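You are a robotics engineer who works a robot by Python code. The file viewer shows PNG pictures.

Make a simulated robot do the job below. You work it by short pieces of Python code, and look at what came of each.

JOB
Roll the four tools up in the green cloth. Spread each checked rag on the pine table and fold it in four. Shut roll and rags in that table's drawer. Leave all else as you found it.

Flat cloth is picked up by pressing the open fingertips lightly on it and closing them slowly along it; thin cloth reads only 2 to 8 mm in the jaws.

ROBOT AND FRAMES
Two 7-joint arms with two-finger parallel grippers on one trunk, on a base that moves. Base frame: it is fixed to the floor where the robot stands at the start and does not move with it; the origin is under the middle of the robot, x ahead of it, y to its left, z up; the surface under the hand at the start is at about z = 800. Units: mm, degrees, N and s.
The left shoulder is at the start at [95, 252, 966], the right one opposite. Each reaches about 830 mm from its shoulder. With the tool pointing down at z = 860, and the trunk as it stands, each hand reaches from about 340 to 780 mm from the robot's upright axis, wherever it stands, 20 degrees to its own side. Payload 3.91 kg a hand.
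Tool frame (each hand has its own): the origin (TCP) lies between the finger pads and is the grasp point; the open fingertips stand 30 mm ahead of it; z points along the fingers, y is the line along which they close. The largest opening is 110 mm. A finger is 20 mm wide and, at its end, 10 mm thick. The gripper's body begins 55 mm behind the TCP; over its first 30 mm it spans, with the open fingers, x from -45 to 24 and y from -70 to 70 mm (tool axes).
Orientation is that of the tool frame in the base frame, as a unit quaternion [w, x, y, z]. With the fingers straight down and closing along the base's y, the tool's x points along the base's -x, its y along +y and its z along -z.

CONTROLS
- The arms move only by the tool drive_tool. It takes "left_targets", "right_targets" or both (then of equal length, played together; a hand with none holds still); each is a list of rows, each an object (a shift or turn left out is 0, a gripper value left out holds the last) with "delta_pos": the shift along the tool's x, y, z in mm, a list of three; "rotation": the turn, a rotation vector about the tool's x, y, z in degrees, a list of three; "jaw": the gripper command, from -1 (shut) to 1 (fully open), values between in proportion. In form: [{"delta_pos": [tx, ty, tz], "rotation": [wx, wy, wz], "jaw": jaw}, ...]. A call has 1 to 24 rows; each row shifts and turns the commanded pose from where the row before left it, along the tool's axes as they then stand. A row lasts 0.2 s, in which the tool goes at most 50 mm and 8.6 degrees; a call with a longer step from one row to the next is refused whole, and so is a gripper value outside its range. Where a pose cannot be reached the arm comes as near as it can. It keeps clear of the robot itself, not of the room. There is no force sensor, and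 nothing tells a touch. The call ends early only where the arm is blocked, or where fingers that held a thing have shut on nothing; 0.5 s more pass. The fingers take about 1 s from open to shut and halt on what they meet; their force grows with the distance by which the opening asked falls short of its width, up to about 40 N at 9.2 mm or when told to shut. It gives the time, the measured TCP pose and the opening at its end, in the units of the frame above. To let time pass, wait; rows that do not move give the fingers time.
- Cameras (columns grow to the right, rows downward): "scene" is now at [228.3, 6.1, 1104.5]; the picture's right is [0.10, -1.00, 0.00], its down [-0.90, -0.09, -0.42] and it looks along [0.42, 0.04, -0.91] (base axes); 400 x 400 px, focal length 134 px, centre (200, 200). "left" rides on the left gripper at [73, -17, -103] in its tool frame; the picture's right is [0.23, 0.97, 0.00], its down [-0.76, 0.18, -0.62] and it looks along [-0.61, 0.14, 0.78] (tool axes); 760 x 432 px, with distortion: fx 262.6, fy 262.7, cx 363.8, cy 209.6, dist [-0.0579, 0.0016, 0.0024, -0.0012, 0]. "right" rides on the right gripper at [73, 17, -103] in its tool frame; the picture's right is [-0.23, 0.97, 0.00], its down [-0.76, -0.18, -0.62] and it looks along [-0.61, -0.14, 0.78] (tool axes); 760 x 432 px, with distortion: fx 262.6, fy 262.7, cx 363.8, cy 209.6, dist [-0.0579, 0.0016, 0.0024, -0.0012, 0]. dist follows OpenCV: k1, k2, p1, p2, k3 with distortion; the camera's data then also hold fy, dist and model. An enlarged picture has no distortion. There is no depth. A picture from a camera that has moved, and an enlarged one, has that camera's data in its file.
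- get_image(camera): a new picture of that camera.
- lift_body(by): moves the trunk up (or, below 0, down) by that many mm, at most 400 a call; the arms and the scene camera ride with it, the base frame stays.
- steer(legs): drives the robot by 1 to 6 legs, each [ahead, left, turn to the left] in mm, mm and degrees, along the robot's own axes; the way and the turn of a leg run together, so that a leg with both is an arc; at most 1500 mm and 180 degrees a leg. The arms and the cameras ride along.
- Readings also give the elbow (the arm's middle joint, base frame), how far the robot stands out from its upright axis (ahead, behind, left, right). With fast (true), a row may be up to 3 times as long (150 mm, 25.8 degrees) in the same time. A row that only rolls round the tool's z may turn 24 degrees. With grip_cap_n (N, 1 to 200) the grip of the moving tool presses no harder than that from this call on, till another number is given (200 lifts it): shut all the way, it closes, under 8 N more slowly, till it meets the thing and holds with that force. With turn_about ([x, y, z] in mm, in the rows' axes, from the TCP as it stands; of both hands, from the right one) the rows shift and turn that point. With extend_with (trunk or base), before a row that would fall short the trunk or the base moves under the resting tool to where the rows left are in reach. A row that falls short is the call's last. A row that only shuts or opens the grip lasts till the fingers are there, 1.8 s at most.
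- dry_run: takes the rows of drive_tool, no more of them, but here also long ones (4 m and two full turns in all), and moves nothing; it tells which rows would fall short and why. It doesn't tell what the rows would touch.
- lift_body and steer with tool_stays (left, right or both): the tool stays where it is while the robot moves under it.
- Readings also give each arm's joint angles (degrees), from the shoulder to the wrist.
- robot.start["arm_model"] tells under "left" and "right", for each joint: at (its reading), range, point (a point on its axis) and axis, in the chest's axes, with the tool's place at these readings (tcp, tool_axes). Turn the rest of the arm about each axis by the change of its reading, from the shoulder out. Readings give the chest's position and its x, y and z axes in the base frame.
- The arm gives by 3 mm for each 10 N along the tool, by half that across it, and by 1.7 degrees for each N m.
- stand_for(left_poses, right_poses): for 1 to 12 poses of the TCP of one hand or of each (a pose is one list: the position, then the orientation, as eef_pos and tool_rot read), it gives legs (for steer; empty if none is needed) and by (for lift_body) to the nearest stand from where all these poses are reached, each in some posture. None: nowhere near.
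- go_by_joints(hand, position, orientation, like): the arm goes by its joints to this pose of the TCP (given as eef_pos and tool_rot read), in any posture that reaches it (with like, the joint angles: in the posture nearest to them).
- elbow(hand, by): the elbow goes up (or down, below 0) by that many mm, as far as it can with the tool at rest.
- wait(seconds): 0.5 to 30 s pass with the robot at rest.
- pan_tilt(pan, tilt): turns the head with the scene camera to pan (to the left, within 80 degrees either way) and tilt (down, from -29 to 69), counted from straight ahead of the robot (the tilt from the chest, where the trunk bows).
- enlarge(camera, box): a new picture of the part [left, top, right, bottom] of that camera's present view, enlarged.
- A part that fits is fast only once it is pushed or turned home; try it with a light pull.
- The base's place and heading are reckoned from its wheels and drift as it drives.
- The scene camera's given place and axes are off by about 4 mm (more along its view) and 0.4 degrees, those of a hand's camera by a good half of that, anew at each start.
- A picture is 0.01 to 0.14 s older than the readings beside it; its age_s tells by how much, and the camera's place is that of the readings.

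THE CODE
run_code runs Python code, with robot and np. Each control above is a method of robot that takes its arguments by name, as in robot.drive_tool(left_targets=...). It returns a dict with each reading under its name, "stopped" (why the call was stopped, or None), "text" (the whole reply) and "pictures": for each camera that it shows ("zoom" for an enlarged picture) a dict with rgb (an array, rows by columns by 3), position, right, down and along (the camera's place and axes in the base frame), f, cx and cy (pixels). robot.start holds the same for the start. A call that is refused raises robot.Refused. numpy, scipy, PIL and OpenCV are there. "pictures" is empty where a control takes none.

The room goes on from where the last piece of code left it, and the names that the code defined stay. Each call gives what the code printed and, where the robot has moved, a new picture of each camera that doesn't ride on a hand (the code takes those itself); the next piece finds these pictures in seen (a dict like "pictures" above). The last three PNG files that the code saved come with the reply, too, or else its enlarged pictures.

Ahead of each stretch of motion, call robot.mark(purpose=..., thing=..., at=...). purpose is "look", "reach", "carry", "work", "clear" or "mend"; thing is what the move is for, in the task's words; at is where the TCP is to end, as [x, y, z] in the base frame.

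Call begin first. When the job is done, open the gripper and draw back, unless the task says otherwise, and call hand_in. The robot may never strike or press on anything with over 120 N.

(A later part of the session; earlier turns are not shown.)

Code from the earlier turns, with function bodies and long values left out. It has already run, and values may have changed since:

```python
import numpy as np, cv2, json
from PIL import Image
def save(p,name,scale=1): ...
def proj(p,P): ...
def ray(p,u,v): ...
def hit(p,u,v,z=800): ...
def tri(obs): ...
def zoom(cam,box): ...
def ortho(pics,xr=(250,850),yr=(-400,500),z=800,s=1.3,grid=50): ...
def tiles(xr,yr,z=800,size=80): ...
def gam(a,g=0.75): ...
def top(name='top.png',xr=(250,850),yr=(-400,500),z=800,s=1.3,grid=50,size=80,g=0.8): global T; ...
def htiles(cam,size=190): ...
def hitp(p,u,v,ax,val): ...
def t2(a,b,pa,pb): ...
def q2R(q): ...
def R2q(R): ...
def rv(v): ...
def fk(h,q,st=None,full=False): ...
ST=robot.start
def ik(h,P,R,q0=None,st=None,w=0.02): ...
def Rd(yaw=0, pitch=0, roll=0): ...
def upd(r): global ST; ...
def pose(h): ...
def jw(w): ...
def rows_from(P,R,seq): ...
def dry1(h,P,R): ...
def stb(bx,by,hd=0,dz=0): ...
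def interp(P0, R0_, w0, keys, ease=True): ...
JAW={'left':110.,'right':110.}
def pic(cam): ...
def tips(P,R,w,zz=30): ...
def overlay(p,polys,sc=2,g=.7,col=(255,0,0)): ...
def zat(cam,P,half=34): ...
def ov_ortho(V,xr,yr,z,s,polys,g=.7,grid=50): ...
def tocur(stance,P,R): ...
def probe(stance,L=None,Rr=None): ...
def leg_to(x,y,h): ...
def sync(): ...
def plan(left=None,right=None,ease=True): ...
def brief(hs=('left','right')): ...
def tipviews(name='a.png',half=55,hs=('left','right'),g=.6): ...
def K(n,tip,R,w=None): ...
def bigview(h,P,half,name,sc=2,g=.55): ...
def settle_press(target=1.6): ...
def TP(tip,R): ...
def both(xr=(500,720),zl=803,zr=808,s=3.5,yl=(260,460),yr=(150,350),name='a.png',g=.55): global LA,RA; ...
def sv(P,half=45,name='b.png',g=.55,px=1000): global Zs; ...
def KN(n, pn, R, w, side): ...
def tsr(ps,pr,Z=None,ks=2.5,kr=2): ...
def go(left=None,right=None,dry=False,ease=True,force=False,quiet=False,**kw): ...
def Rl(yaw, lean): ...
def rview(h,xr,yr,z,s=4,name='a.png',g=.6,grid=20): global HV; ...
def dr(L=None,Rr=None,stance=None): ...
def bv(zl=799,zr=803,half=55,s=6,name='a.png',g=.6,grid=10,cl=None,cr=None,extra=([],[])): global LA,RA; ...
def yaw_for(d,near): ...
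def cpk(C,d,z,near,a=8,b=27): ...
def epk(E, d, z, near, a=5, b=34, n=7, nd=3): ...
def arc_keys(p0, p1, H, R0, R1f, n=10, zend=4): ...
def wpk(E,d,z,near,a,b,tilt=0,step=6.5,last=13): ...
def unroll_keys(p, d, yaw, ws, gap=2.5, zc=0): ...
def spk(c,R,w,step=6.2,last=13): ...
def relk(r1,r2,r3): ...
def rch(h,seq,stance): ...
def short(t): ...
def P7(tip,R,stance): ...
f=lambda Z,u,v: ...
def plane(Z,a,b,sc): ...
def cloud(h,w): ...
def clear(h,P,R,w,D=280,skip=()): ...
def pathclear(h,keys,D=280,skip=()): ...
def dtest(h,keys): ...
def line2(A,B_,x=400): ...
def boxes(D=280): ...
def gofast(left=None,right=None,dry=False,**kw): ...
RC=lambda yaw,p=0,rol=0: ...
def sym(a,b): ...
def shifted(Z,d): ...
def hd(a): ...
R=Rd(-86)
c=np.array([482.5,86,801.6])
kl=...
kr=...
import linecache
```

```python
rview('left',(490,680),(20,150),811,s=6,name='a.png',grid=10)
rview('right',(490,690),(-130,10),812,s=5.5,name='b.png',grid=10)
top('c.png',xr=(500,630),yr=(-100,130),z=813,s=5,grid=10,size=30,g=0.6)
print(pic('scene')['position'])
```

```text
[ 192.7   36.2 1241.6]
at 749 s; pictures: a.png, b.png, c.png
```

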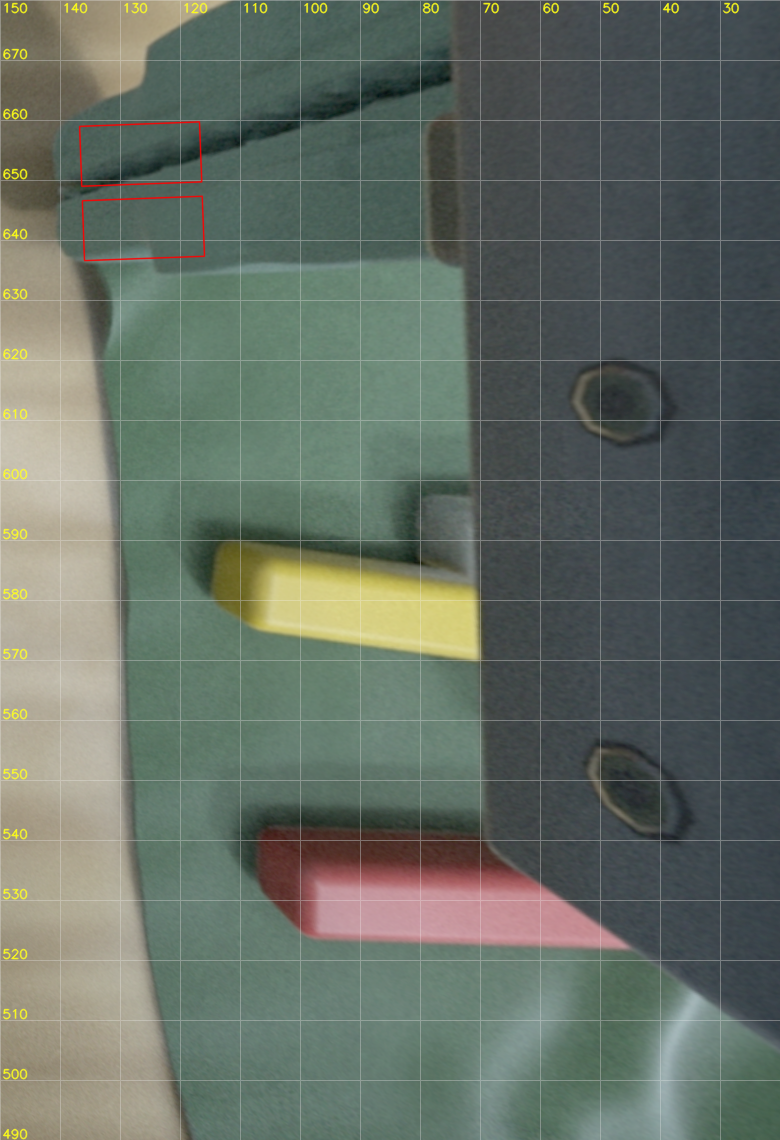

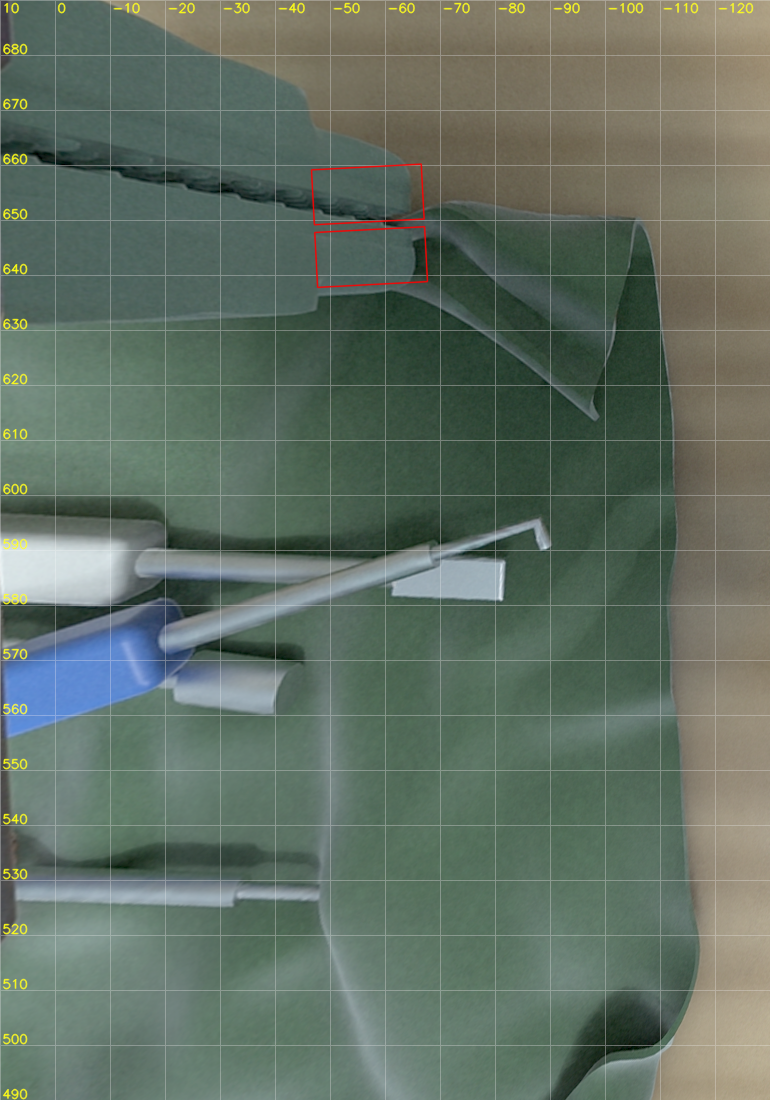

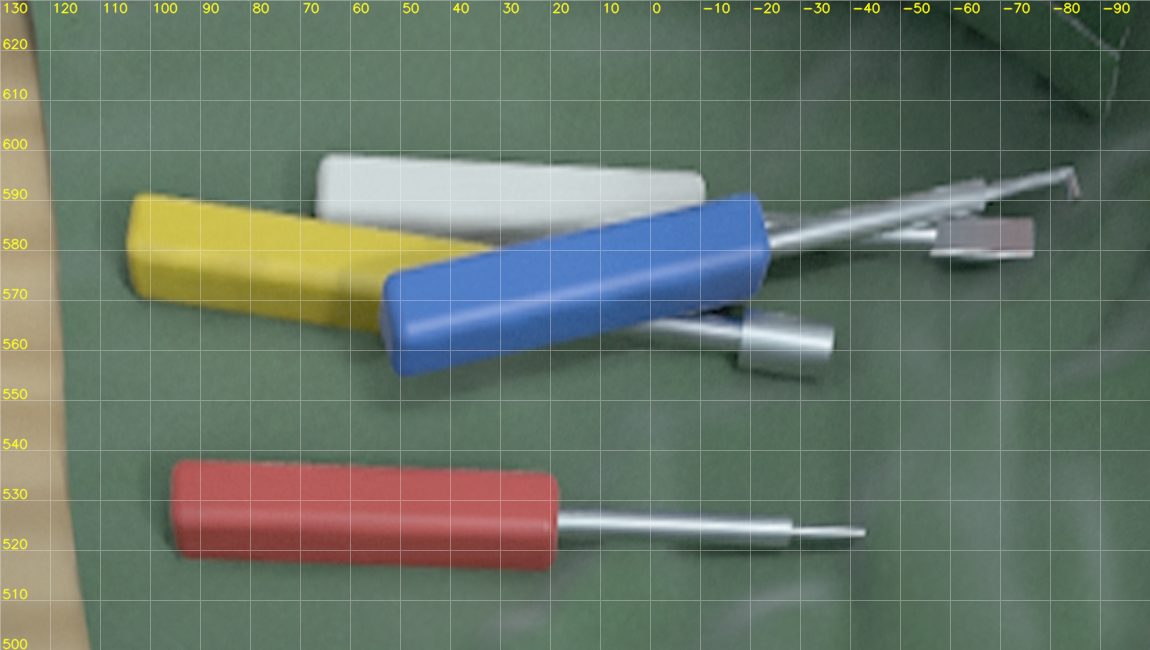

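```python
PH=4.5; uu=hd(90+PH); vv=hd(PH); C0=np.array([547.,10,0])
def slot(s,t,z): return C0+s*uu+t*vv+[0,0,z]
JAW['left']=2.4
robot.mark(purpose='reach',thing='red tool',at=[529,72,832])
RLn=Rl(93,20)
print(RLn[:,2])
go(left=[K(2,(648.2,126.5,805),Rd(-88),20),K(2,(640,124,836),Rd(-88),22),K(4,(535,76,838),Rd(-91.8),22),K(2,(528.9,72,818),Rd(-91.8),22)],
   right=[K(8,(649,-58,817),RLn,0),K(2,(649,-58,817.01),RLn,0)])
rview('left',(490,600),(40,140),811,s=7,name='a.png',grid=10)
top('b.png',xr=(480,700),yr=(-130,160),z=806,s=3.4,grid=20,size=50,g=0.6)
```

```text
[-0.   0.3 -0.9]
  left err [ 0.  -0.7 -0.7] rot err [-0.  -0.2 -0.1]
  right err [-0.6  0.2  0.6] rot err [-0.2  0.   0.1]
  left [528.9  71.3 847.3] z-ax [0.0, -0.0, -1.0] y-ax [1.0, -0.03, 0.0] open 20.4 q [111, 13, -83, 81, 80, -93, -26] elb [374, 339, 1027]
  right [648.9 -68.  845.8] z-ax [-0.02, 0.34, -0.94] y-ax [-1.0, -0.05, 0.0] open 1.4 q [109, 19, -74, 55, 90, -82, -58] elb [387, -289, 1019]
  t 751.7 base [-16.6, 30.7, 1.8] chest [40.3, 31.0, 1090.5]
at 753 s; pictures: scene, a.png, b.png
```

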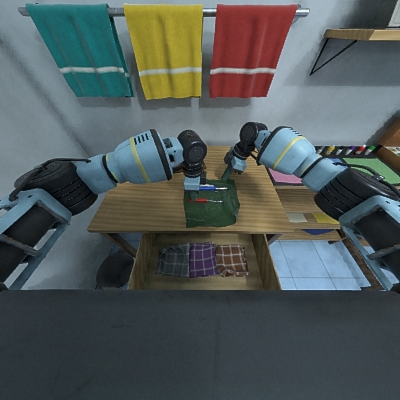

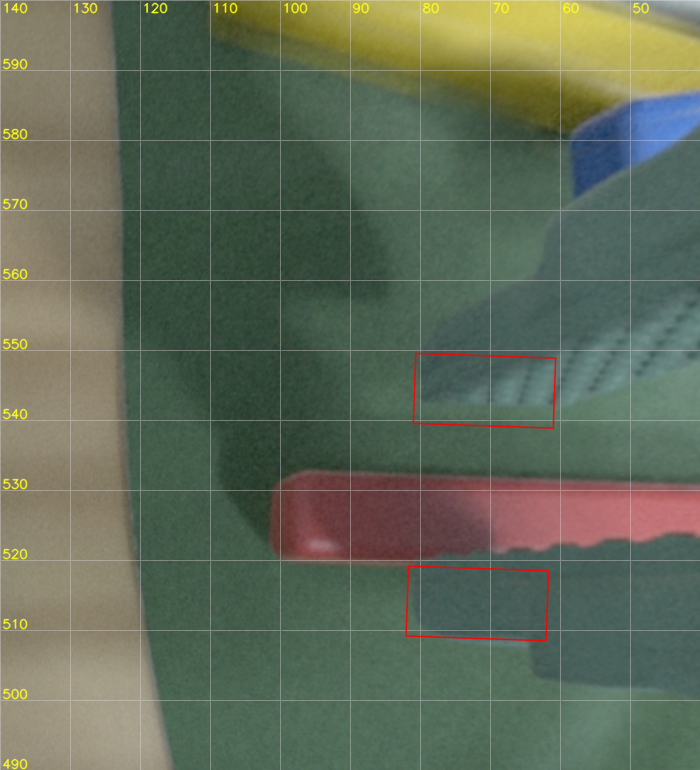

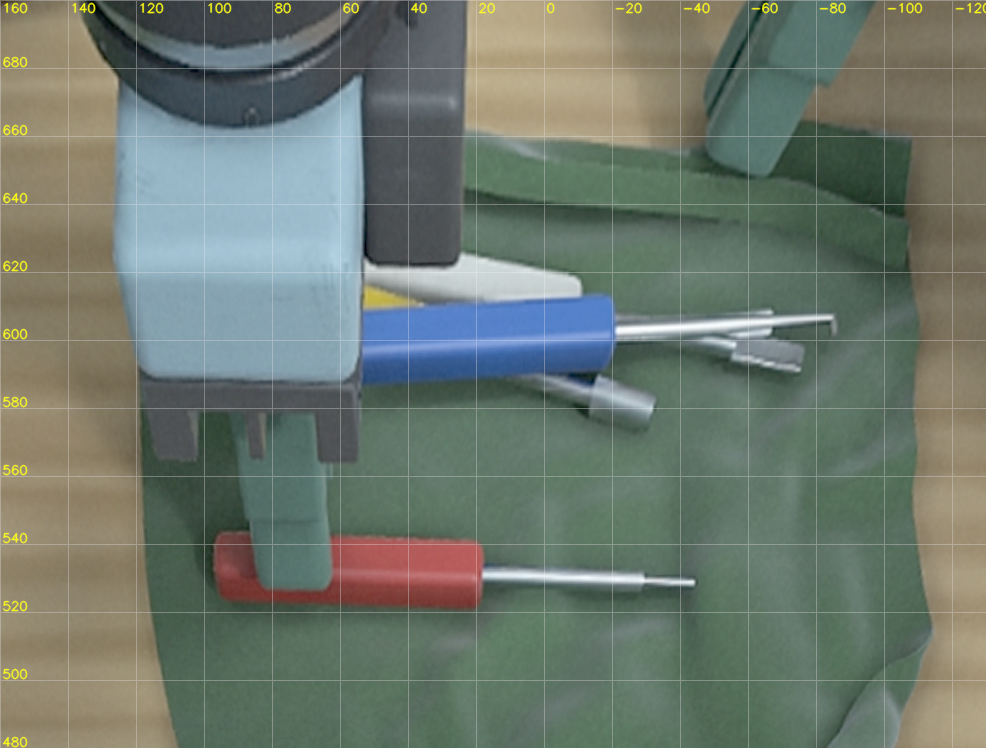

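```python
rview('left',(510,680),(20,150),811,s=6,name='a.png',grid=10)
rview('right',(510,690),(-130,70),812,s=5,name='b.png',grid=10)
Image.fromarray(np.vstack([gam(pic('left')['rgb'],.65),gam(pic('right')['rgb'],.65)])).save('c.png')
```

```text
at 753 s; pictures: a.png, b.png, c.png
```

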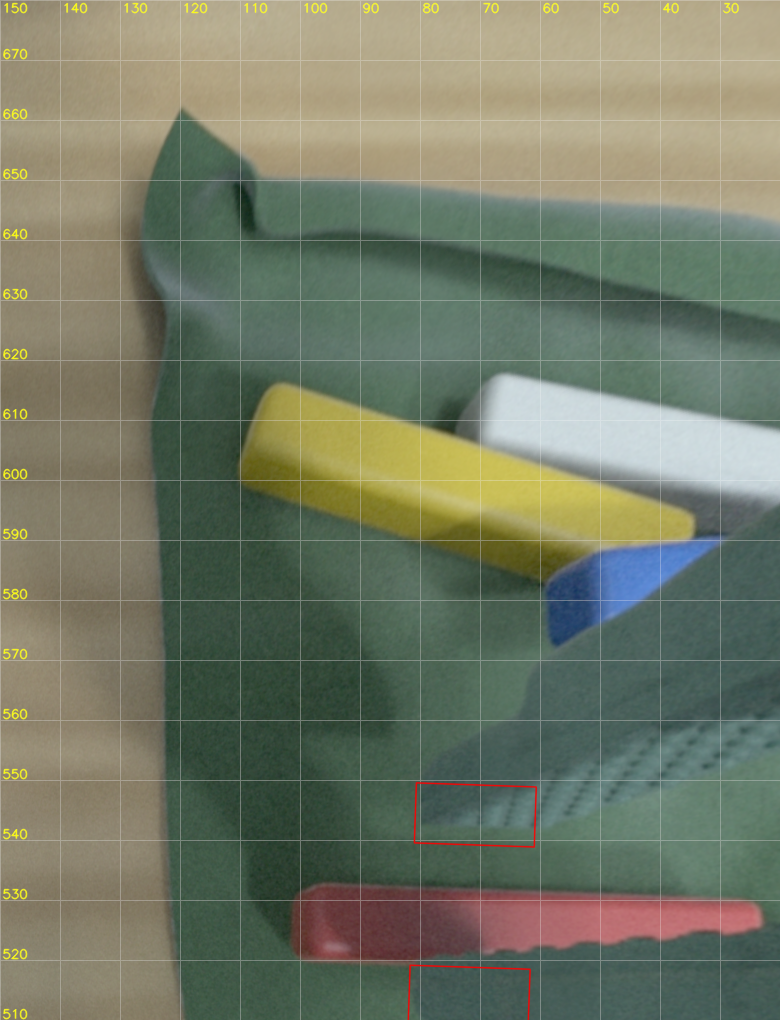

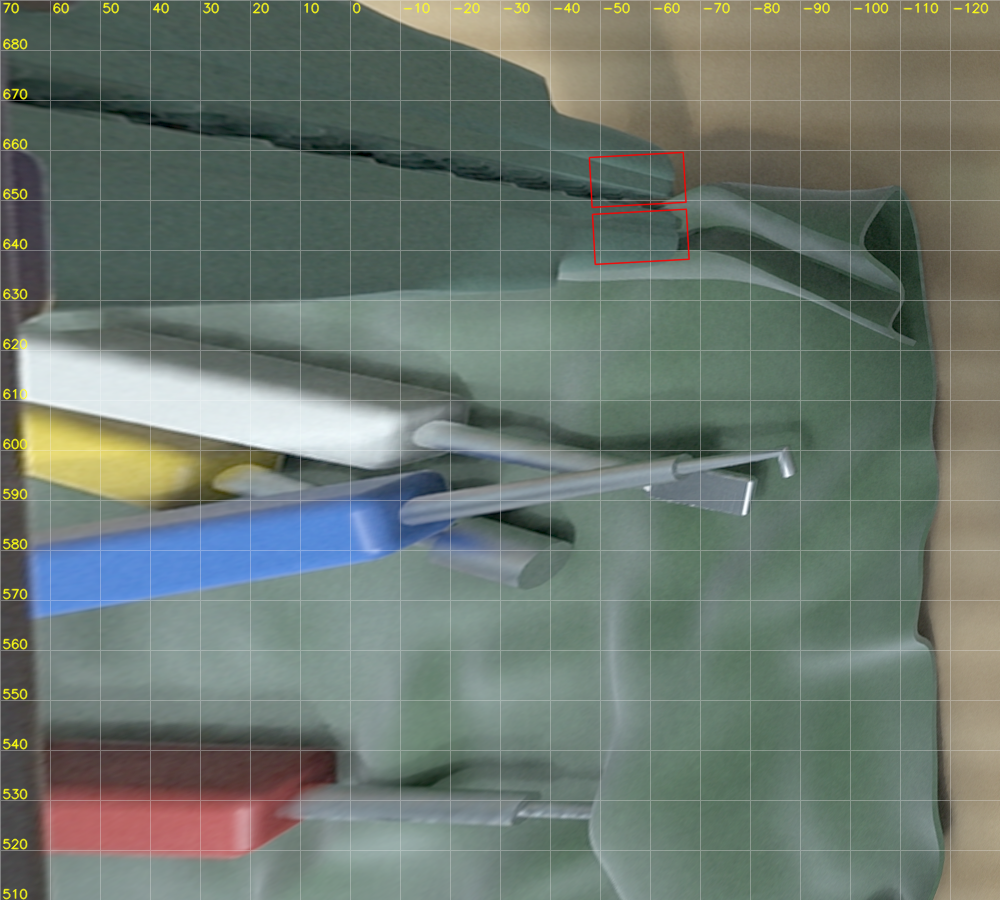

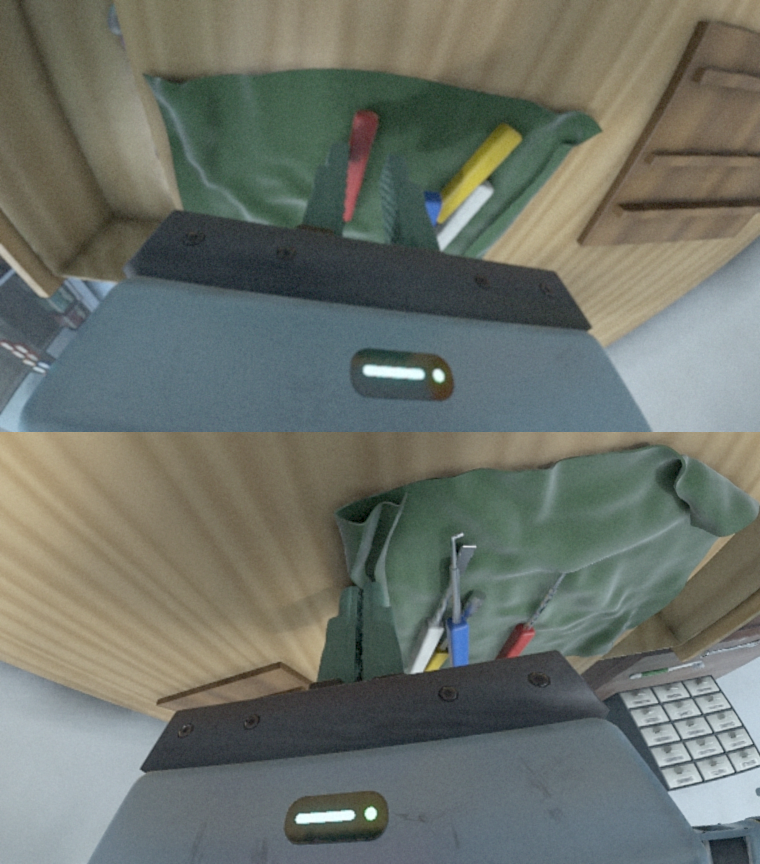

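```python
Rr_=Rd(-92)
go(left=[K(2,(526.3,70,802.5),Rr_,21),K(3,(526.3,70,802.5),Rr_,0),K(1,(526.3,70,802.6),Rr_,0)],grip_cap_n=16,quiet=True)
print(ST['left_opening'])
robot.mark(purpose='carry',thing='red tool',at=list(slot(42,-13,833)))
Rt=Rd(-90+PH)
go(left=[K(2,(526.5,72,815),Rr_,0),K(2,slot(45,-13,814),Rt,0),K(2,slot(42,-13,803),Rt,0)])
rview('right',(490,690),(-130,70),810,s=5,name='b.png',grid=10)
rview('left',(490,680),(20,150),811,s=5,name='a.png',grid=10)
```

```text
left err [-0.4 -0.9 -0.9] rot err [ 0.1 -0.1  0.1]
12.2
  left err [-0.  -0.1 -0.8] rot err [ 0.1 -0.2  0.1]
  left [530.7  50.8 832.2] z-ax [0.0, 0.0, -1.0] y-ax [1.0, 0.08, 0.0] open 12.2 q [110, 9, -83, 77, 78, -92, -20] elb [375, 317, 1017]
  t 757.0 base [-16.7, 30.7, 1.8] chest [40.3, 31.1, 1090.5]
at 759 s; pictures: scene, b.png, a.png
```

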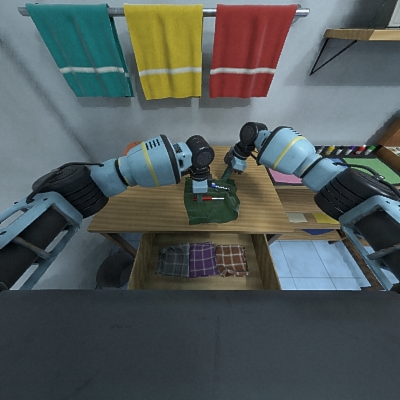

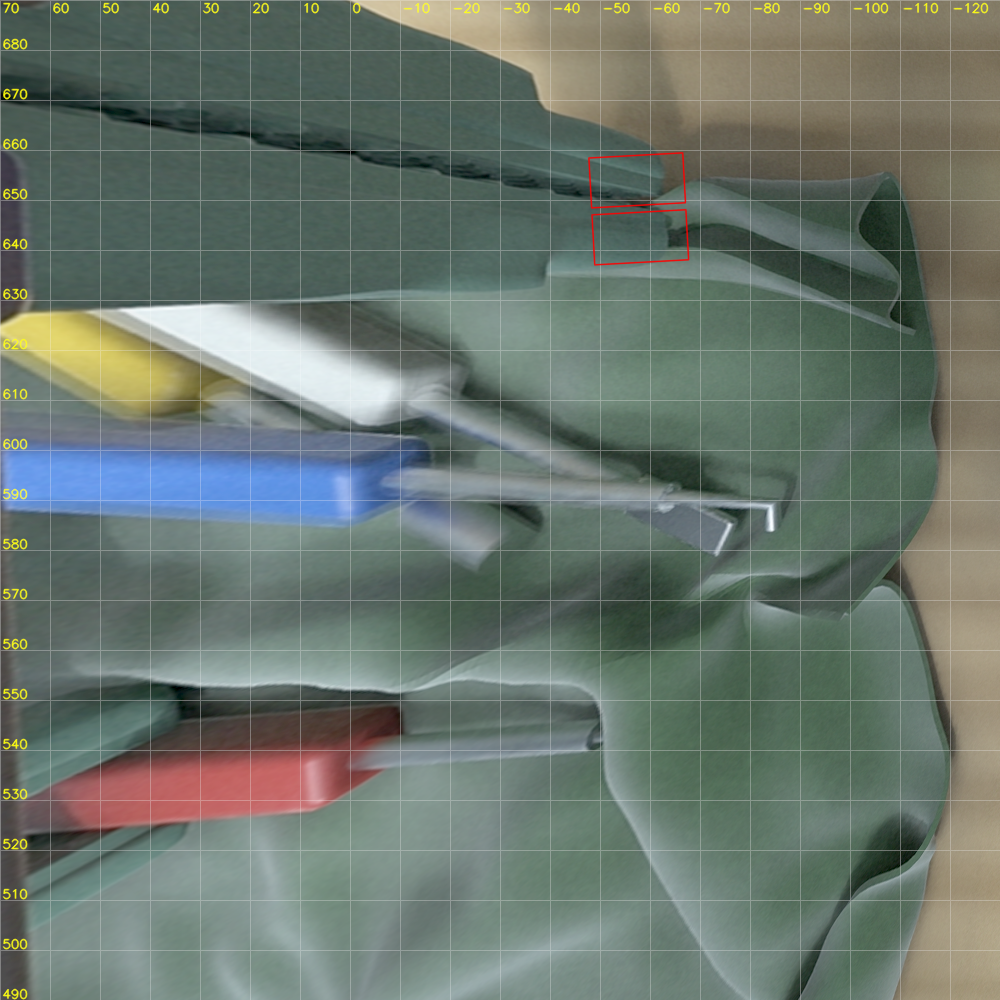

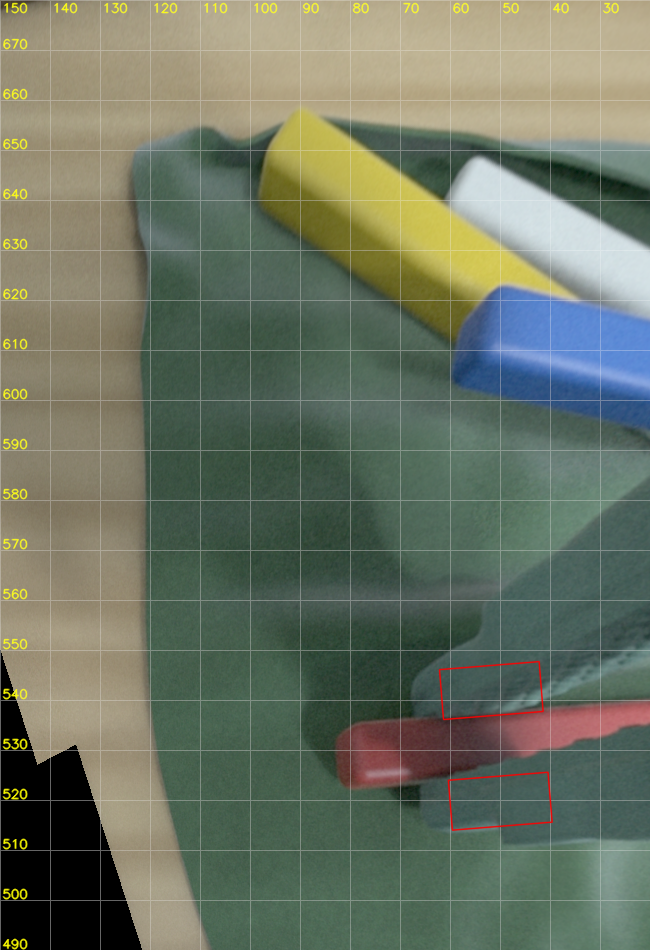

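```python
z=bigview('right',(545,-55,808),45,'a.png',sc=1.4,g=.55)
sv((570,-20,808),34,'b.png')
```

```text
at 759 s; pictures: a.png, b.png
```

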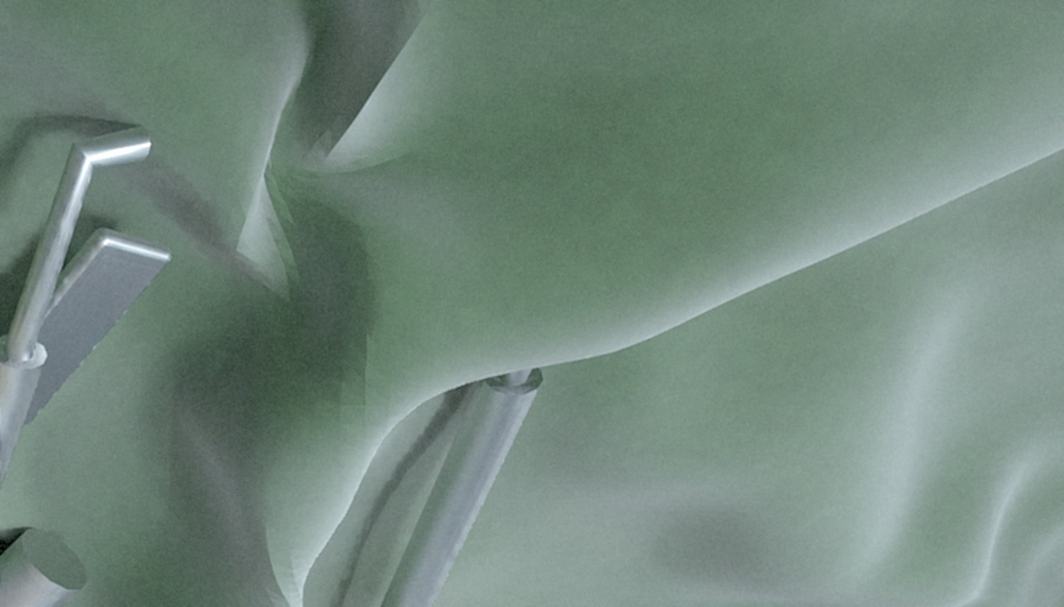

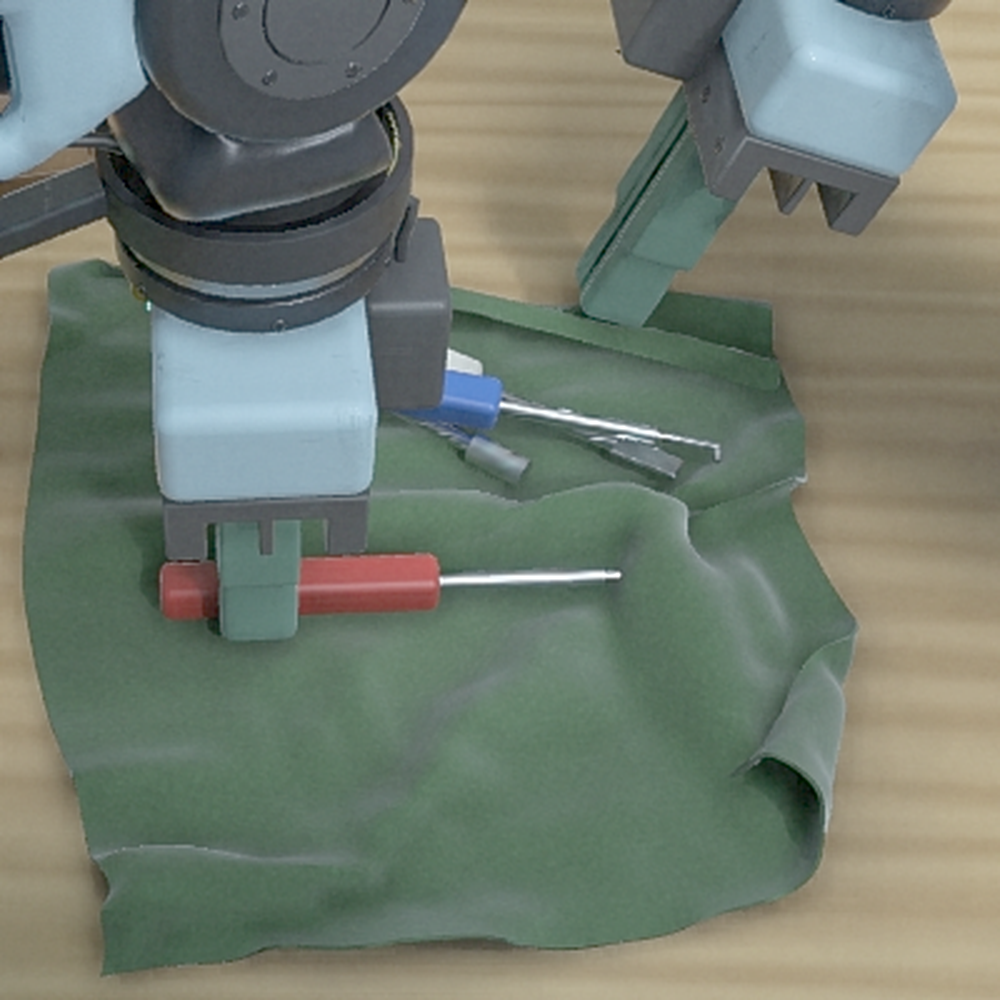

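```python
robot.mark(purpose='mend',thing='red tool, tip caught in the cloth',at=[525,92,845])
go(left=[K(3,(526,76,803.5),Rd(-92),0),K(2,(525,94,804),Rd(-94),0),K(2,(525,94,818),Rd(-93,0,-4),0)],quiet=True)
z=bigview('right',(540,-35,808),75,'a.png',sc=1.4,g=.55)
sv((560,0,808),45,'b.png')
```

```text
left err [ 0.4  0.2 -0.1] rot err [ 0.2 -0.1  0. ]
at 762 s; pictures: scene, a.png, b.png
```

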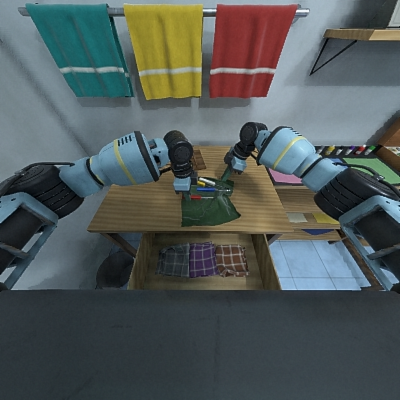

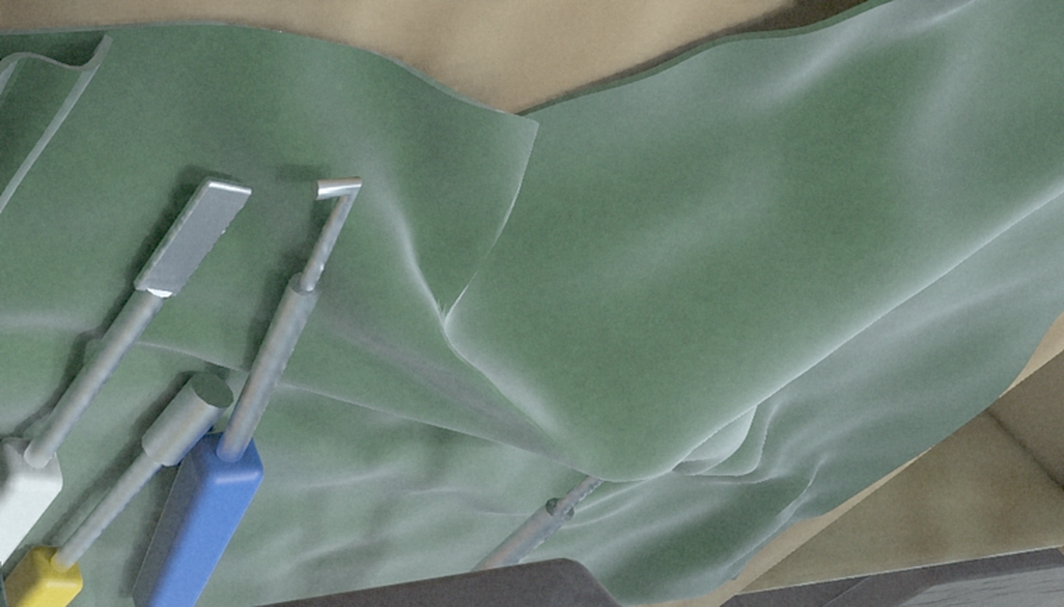

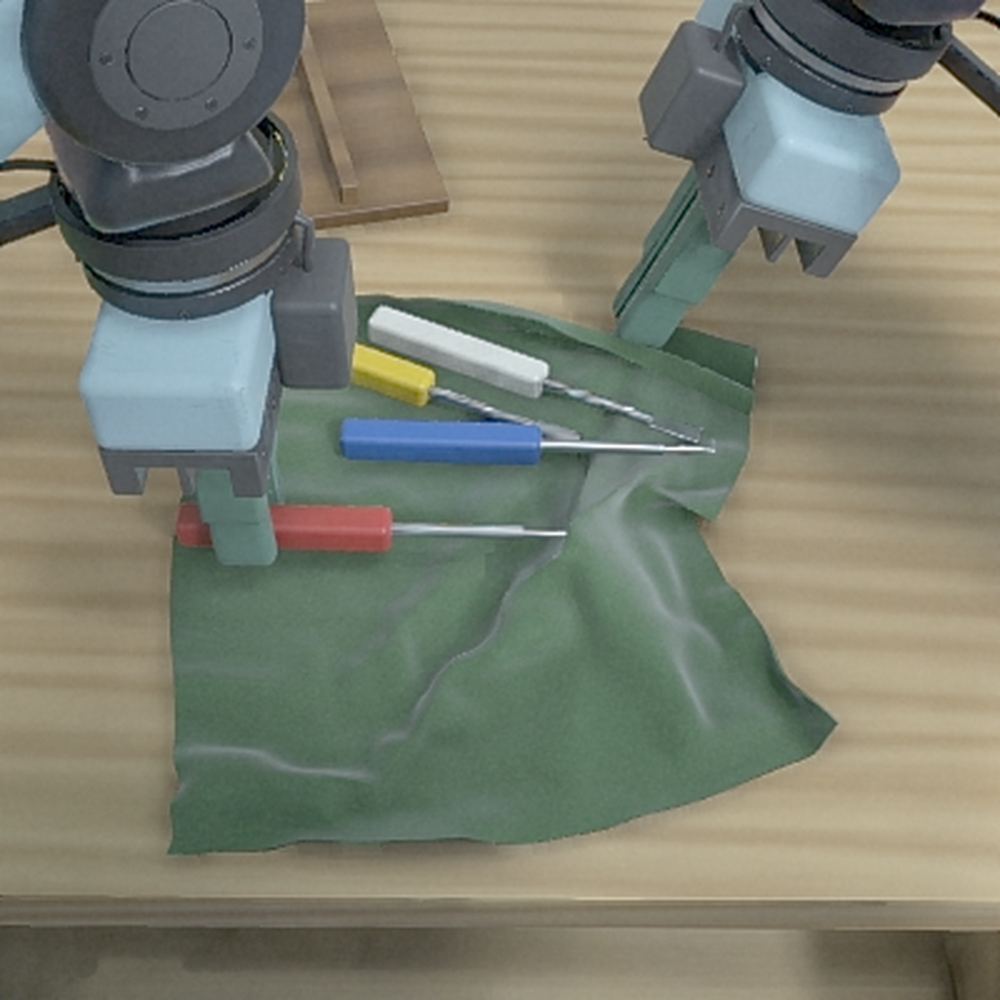

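```python
top('a.png',xr=(390,700),yr=(-170,160),z=804,s=3.2,grid=20,size=40,g=0.6)
rview('right',(420,690),(-170,70),805,s=3.8,name='b.png',grid=20)
z=bigview('right',(520,-25,828),22,'c.png',sc=1.4,g=.55)
```

```text
at 774 s; pictures: a.png, b.png, c.png
```

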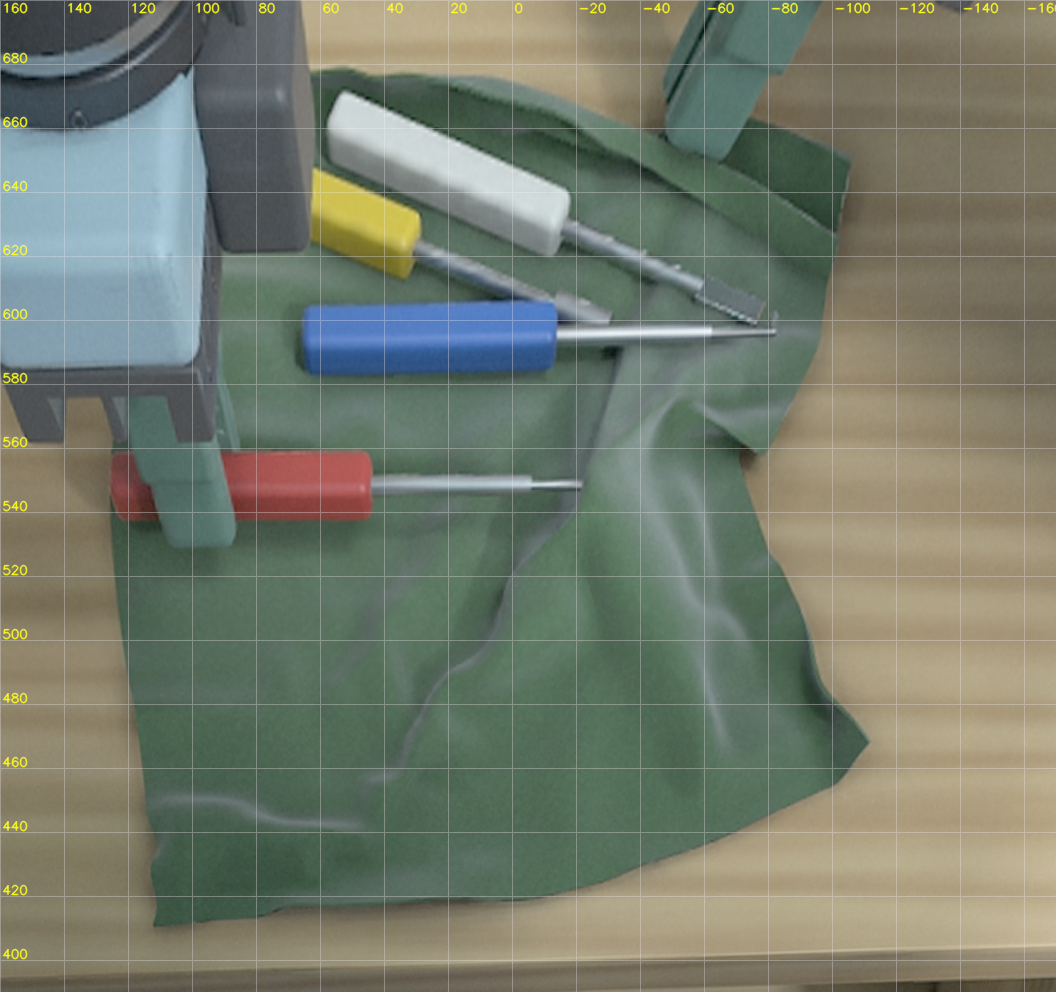

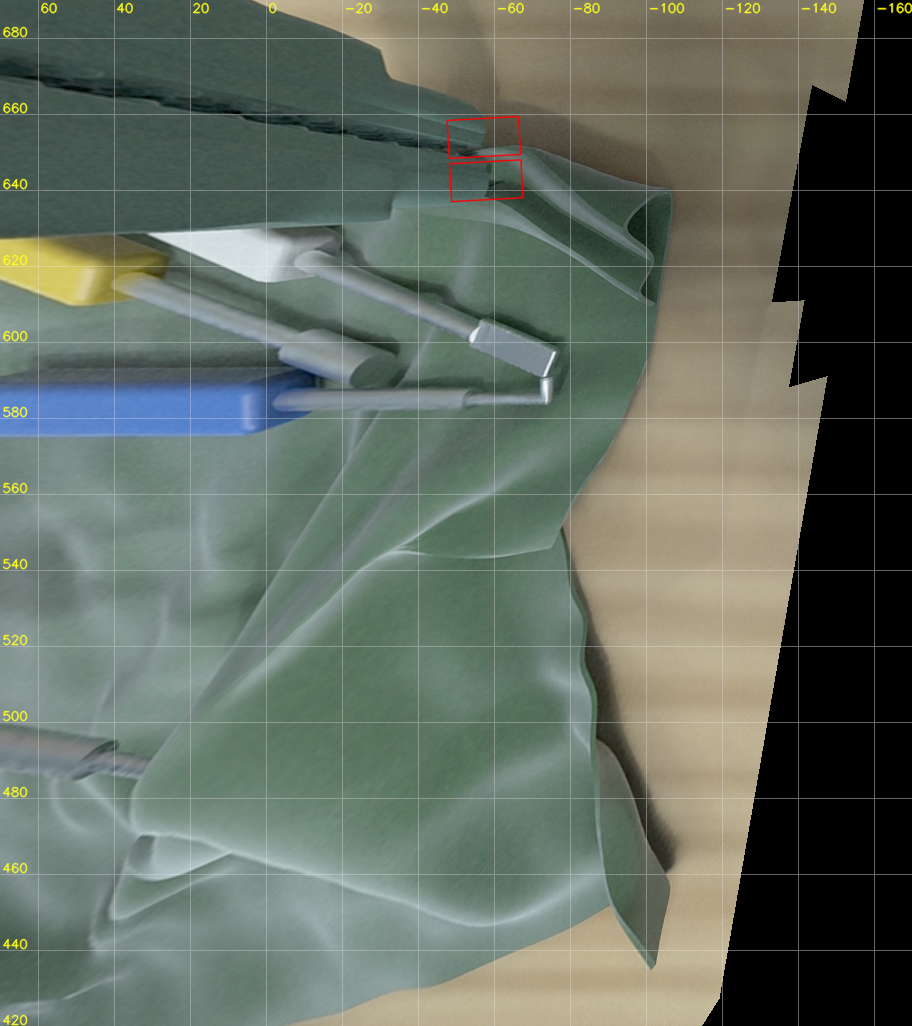

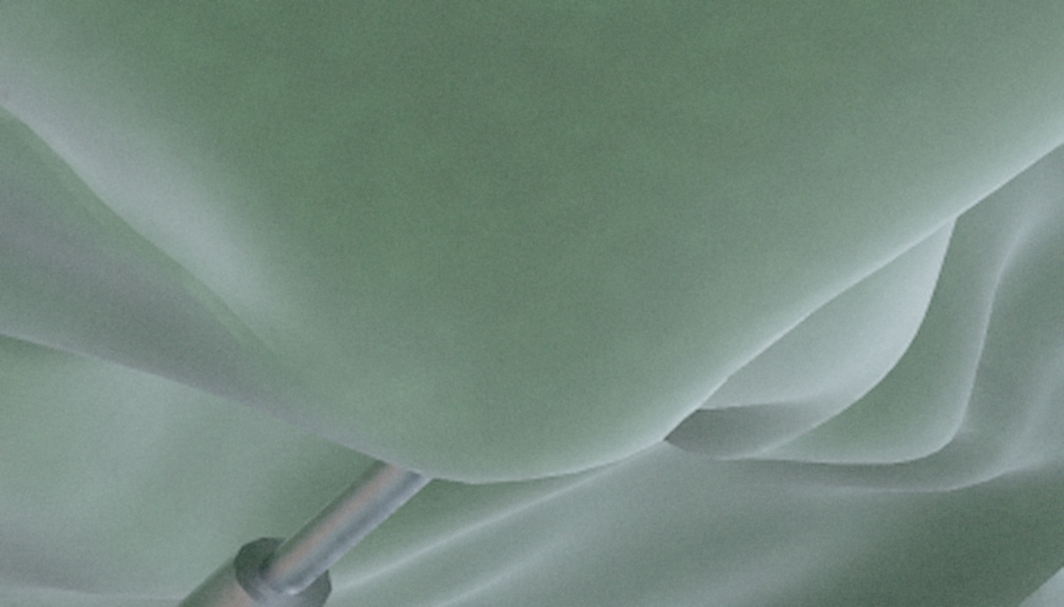

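```python
JAW['right']=1.4
robot.mark(purpose='mend',thing='green cloth, pin it beside the snagged tip',at=[522,-47,832])
RR=Rd(92)
go(left=[K(4,(525,94,803),Rd(-93),0),K(7,(525,94,803.01),Rd(-93),0)],
   right=[K(2,(651,-60,810),Rl(93,14),18),K(2,(646,-62,840),Rl(93,8),20),K(4,(530,-56,842),RR,20),K(3,(522,-48,801.5),RR,20)],quiet=True)
go(left=[K(5,(526.5,122,803.5),Rd(-93),0)],quiet=True)
z=bigview('right',(522,-15,808),70,'a.png',sc=1.4,g=.55)
sv((560,0,808),48,'b.png')
brief()
```

```text
left err [-0.2  0.1 -0.4] rot err [-0.2  0.   0. ]
  right err [-0.9  0.9  2.7] rot err [-0.2 -0.4  0.1]
  left err [-0.2 -1.2 -0.6] rot err [-0.3  0.   0.1]
  left [526.3 120.8 832.9] z-ax [-0.0, -0.01, -1.0] y-ax [1.0, -0.05, 0.0] open 12.2 q [109, 20, -83, 86, 79, -92, -30] elb [362, 383, 1018]
  right [521.3 -45.8 834.1] z-ax [0.01, 0.0, -1.0] y-ax [-1.0, -0.04, -0.01] open 19.7 q [110, 24, -84, 91, 79, -92, -24] elb [379, -320, 1021]
  t 778.3 base [-16.6, 30.7, 1.8] chest [40.0, 30.9, 1091.0]
at 780 s; pictures: scene, a.png, b.png
```

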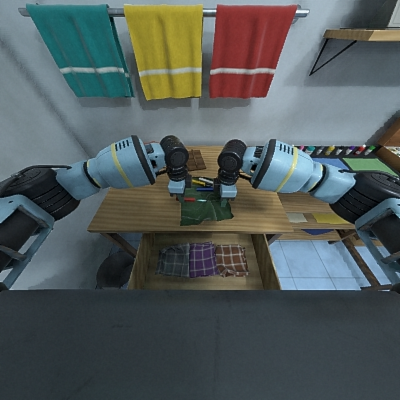

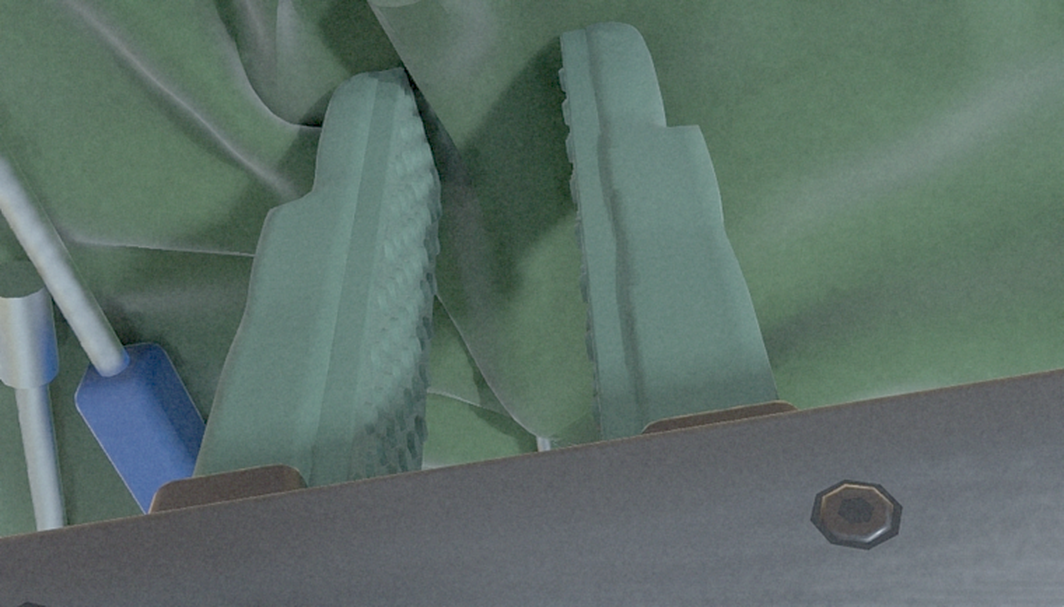

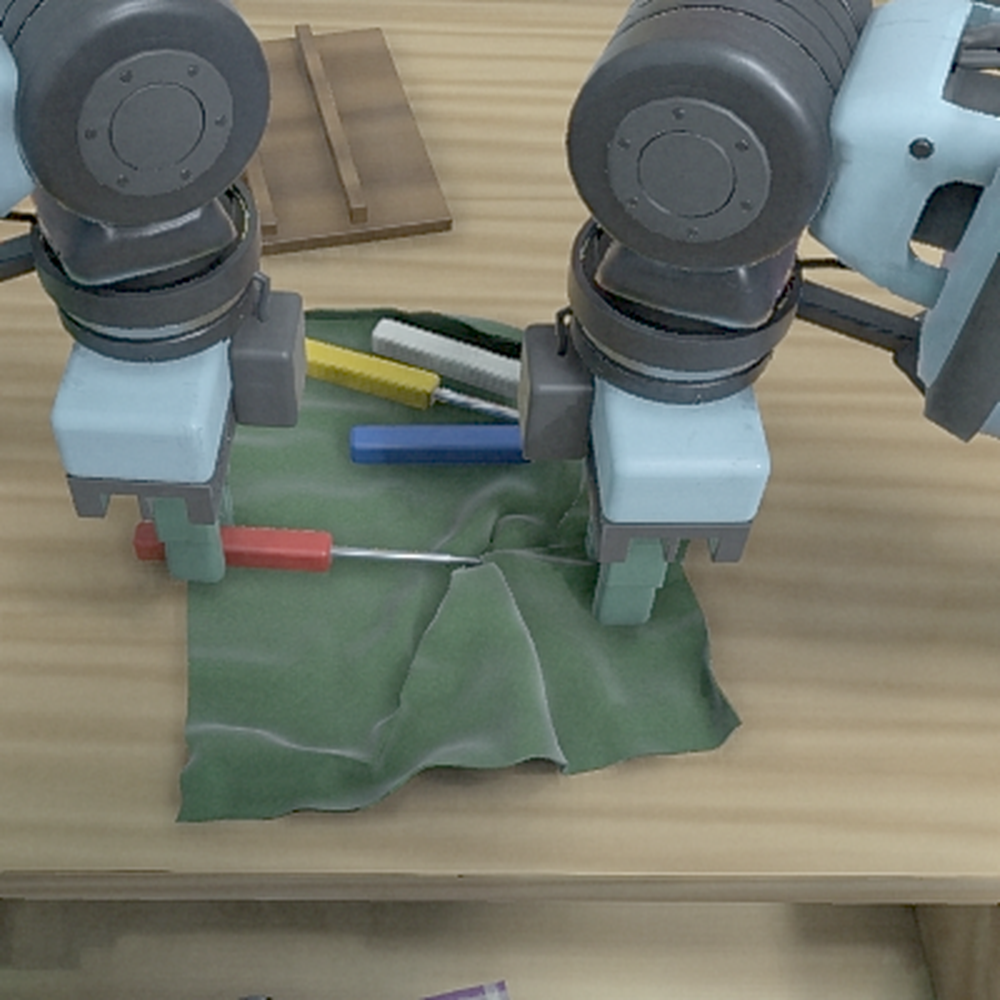

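```python
sv((524,5,808),12,'a.png',g=.6)
top('b.png',xr=(400,620),yr=(-120,160),z=806,s=3.8,grid=20,size=30,g=0.6)
z=bigview('right',(522,-10,808),30,'c.png',sc=1.4,g=.55)
import glob,os
print(sorted(glob.glob('*.png'),key=os.path.getmtime)[:40])
```

```text
['z.png', 'tools.png', 'drawer.png', 'd.png', 'l0.png', 'r0.png', 'r.png', 'l.png', 'a0.png', 'top.png', 'a.png', 'b.png', 'c.png']
at 787 s; pictures: a.png, b.png, c.png
```

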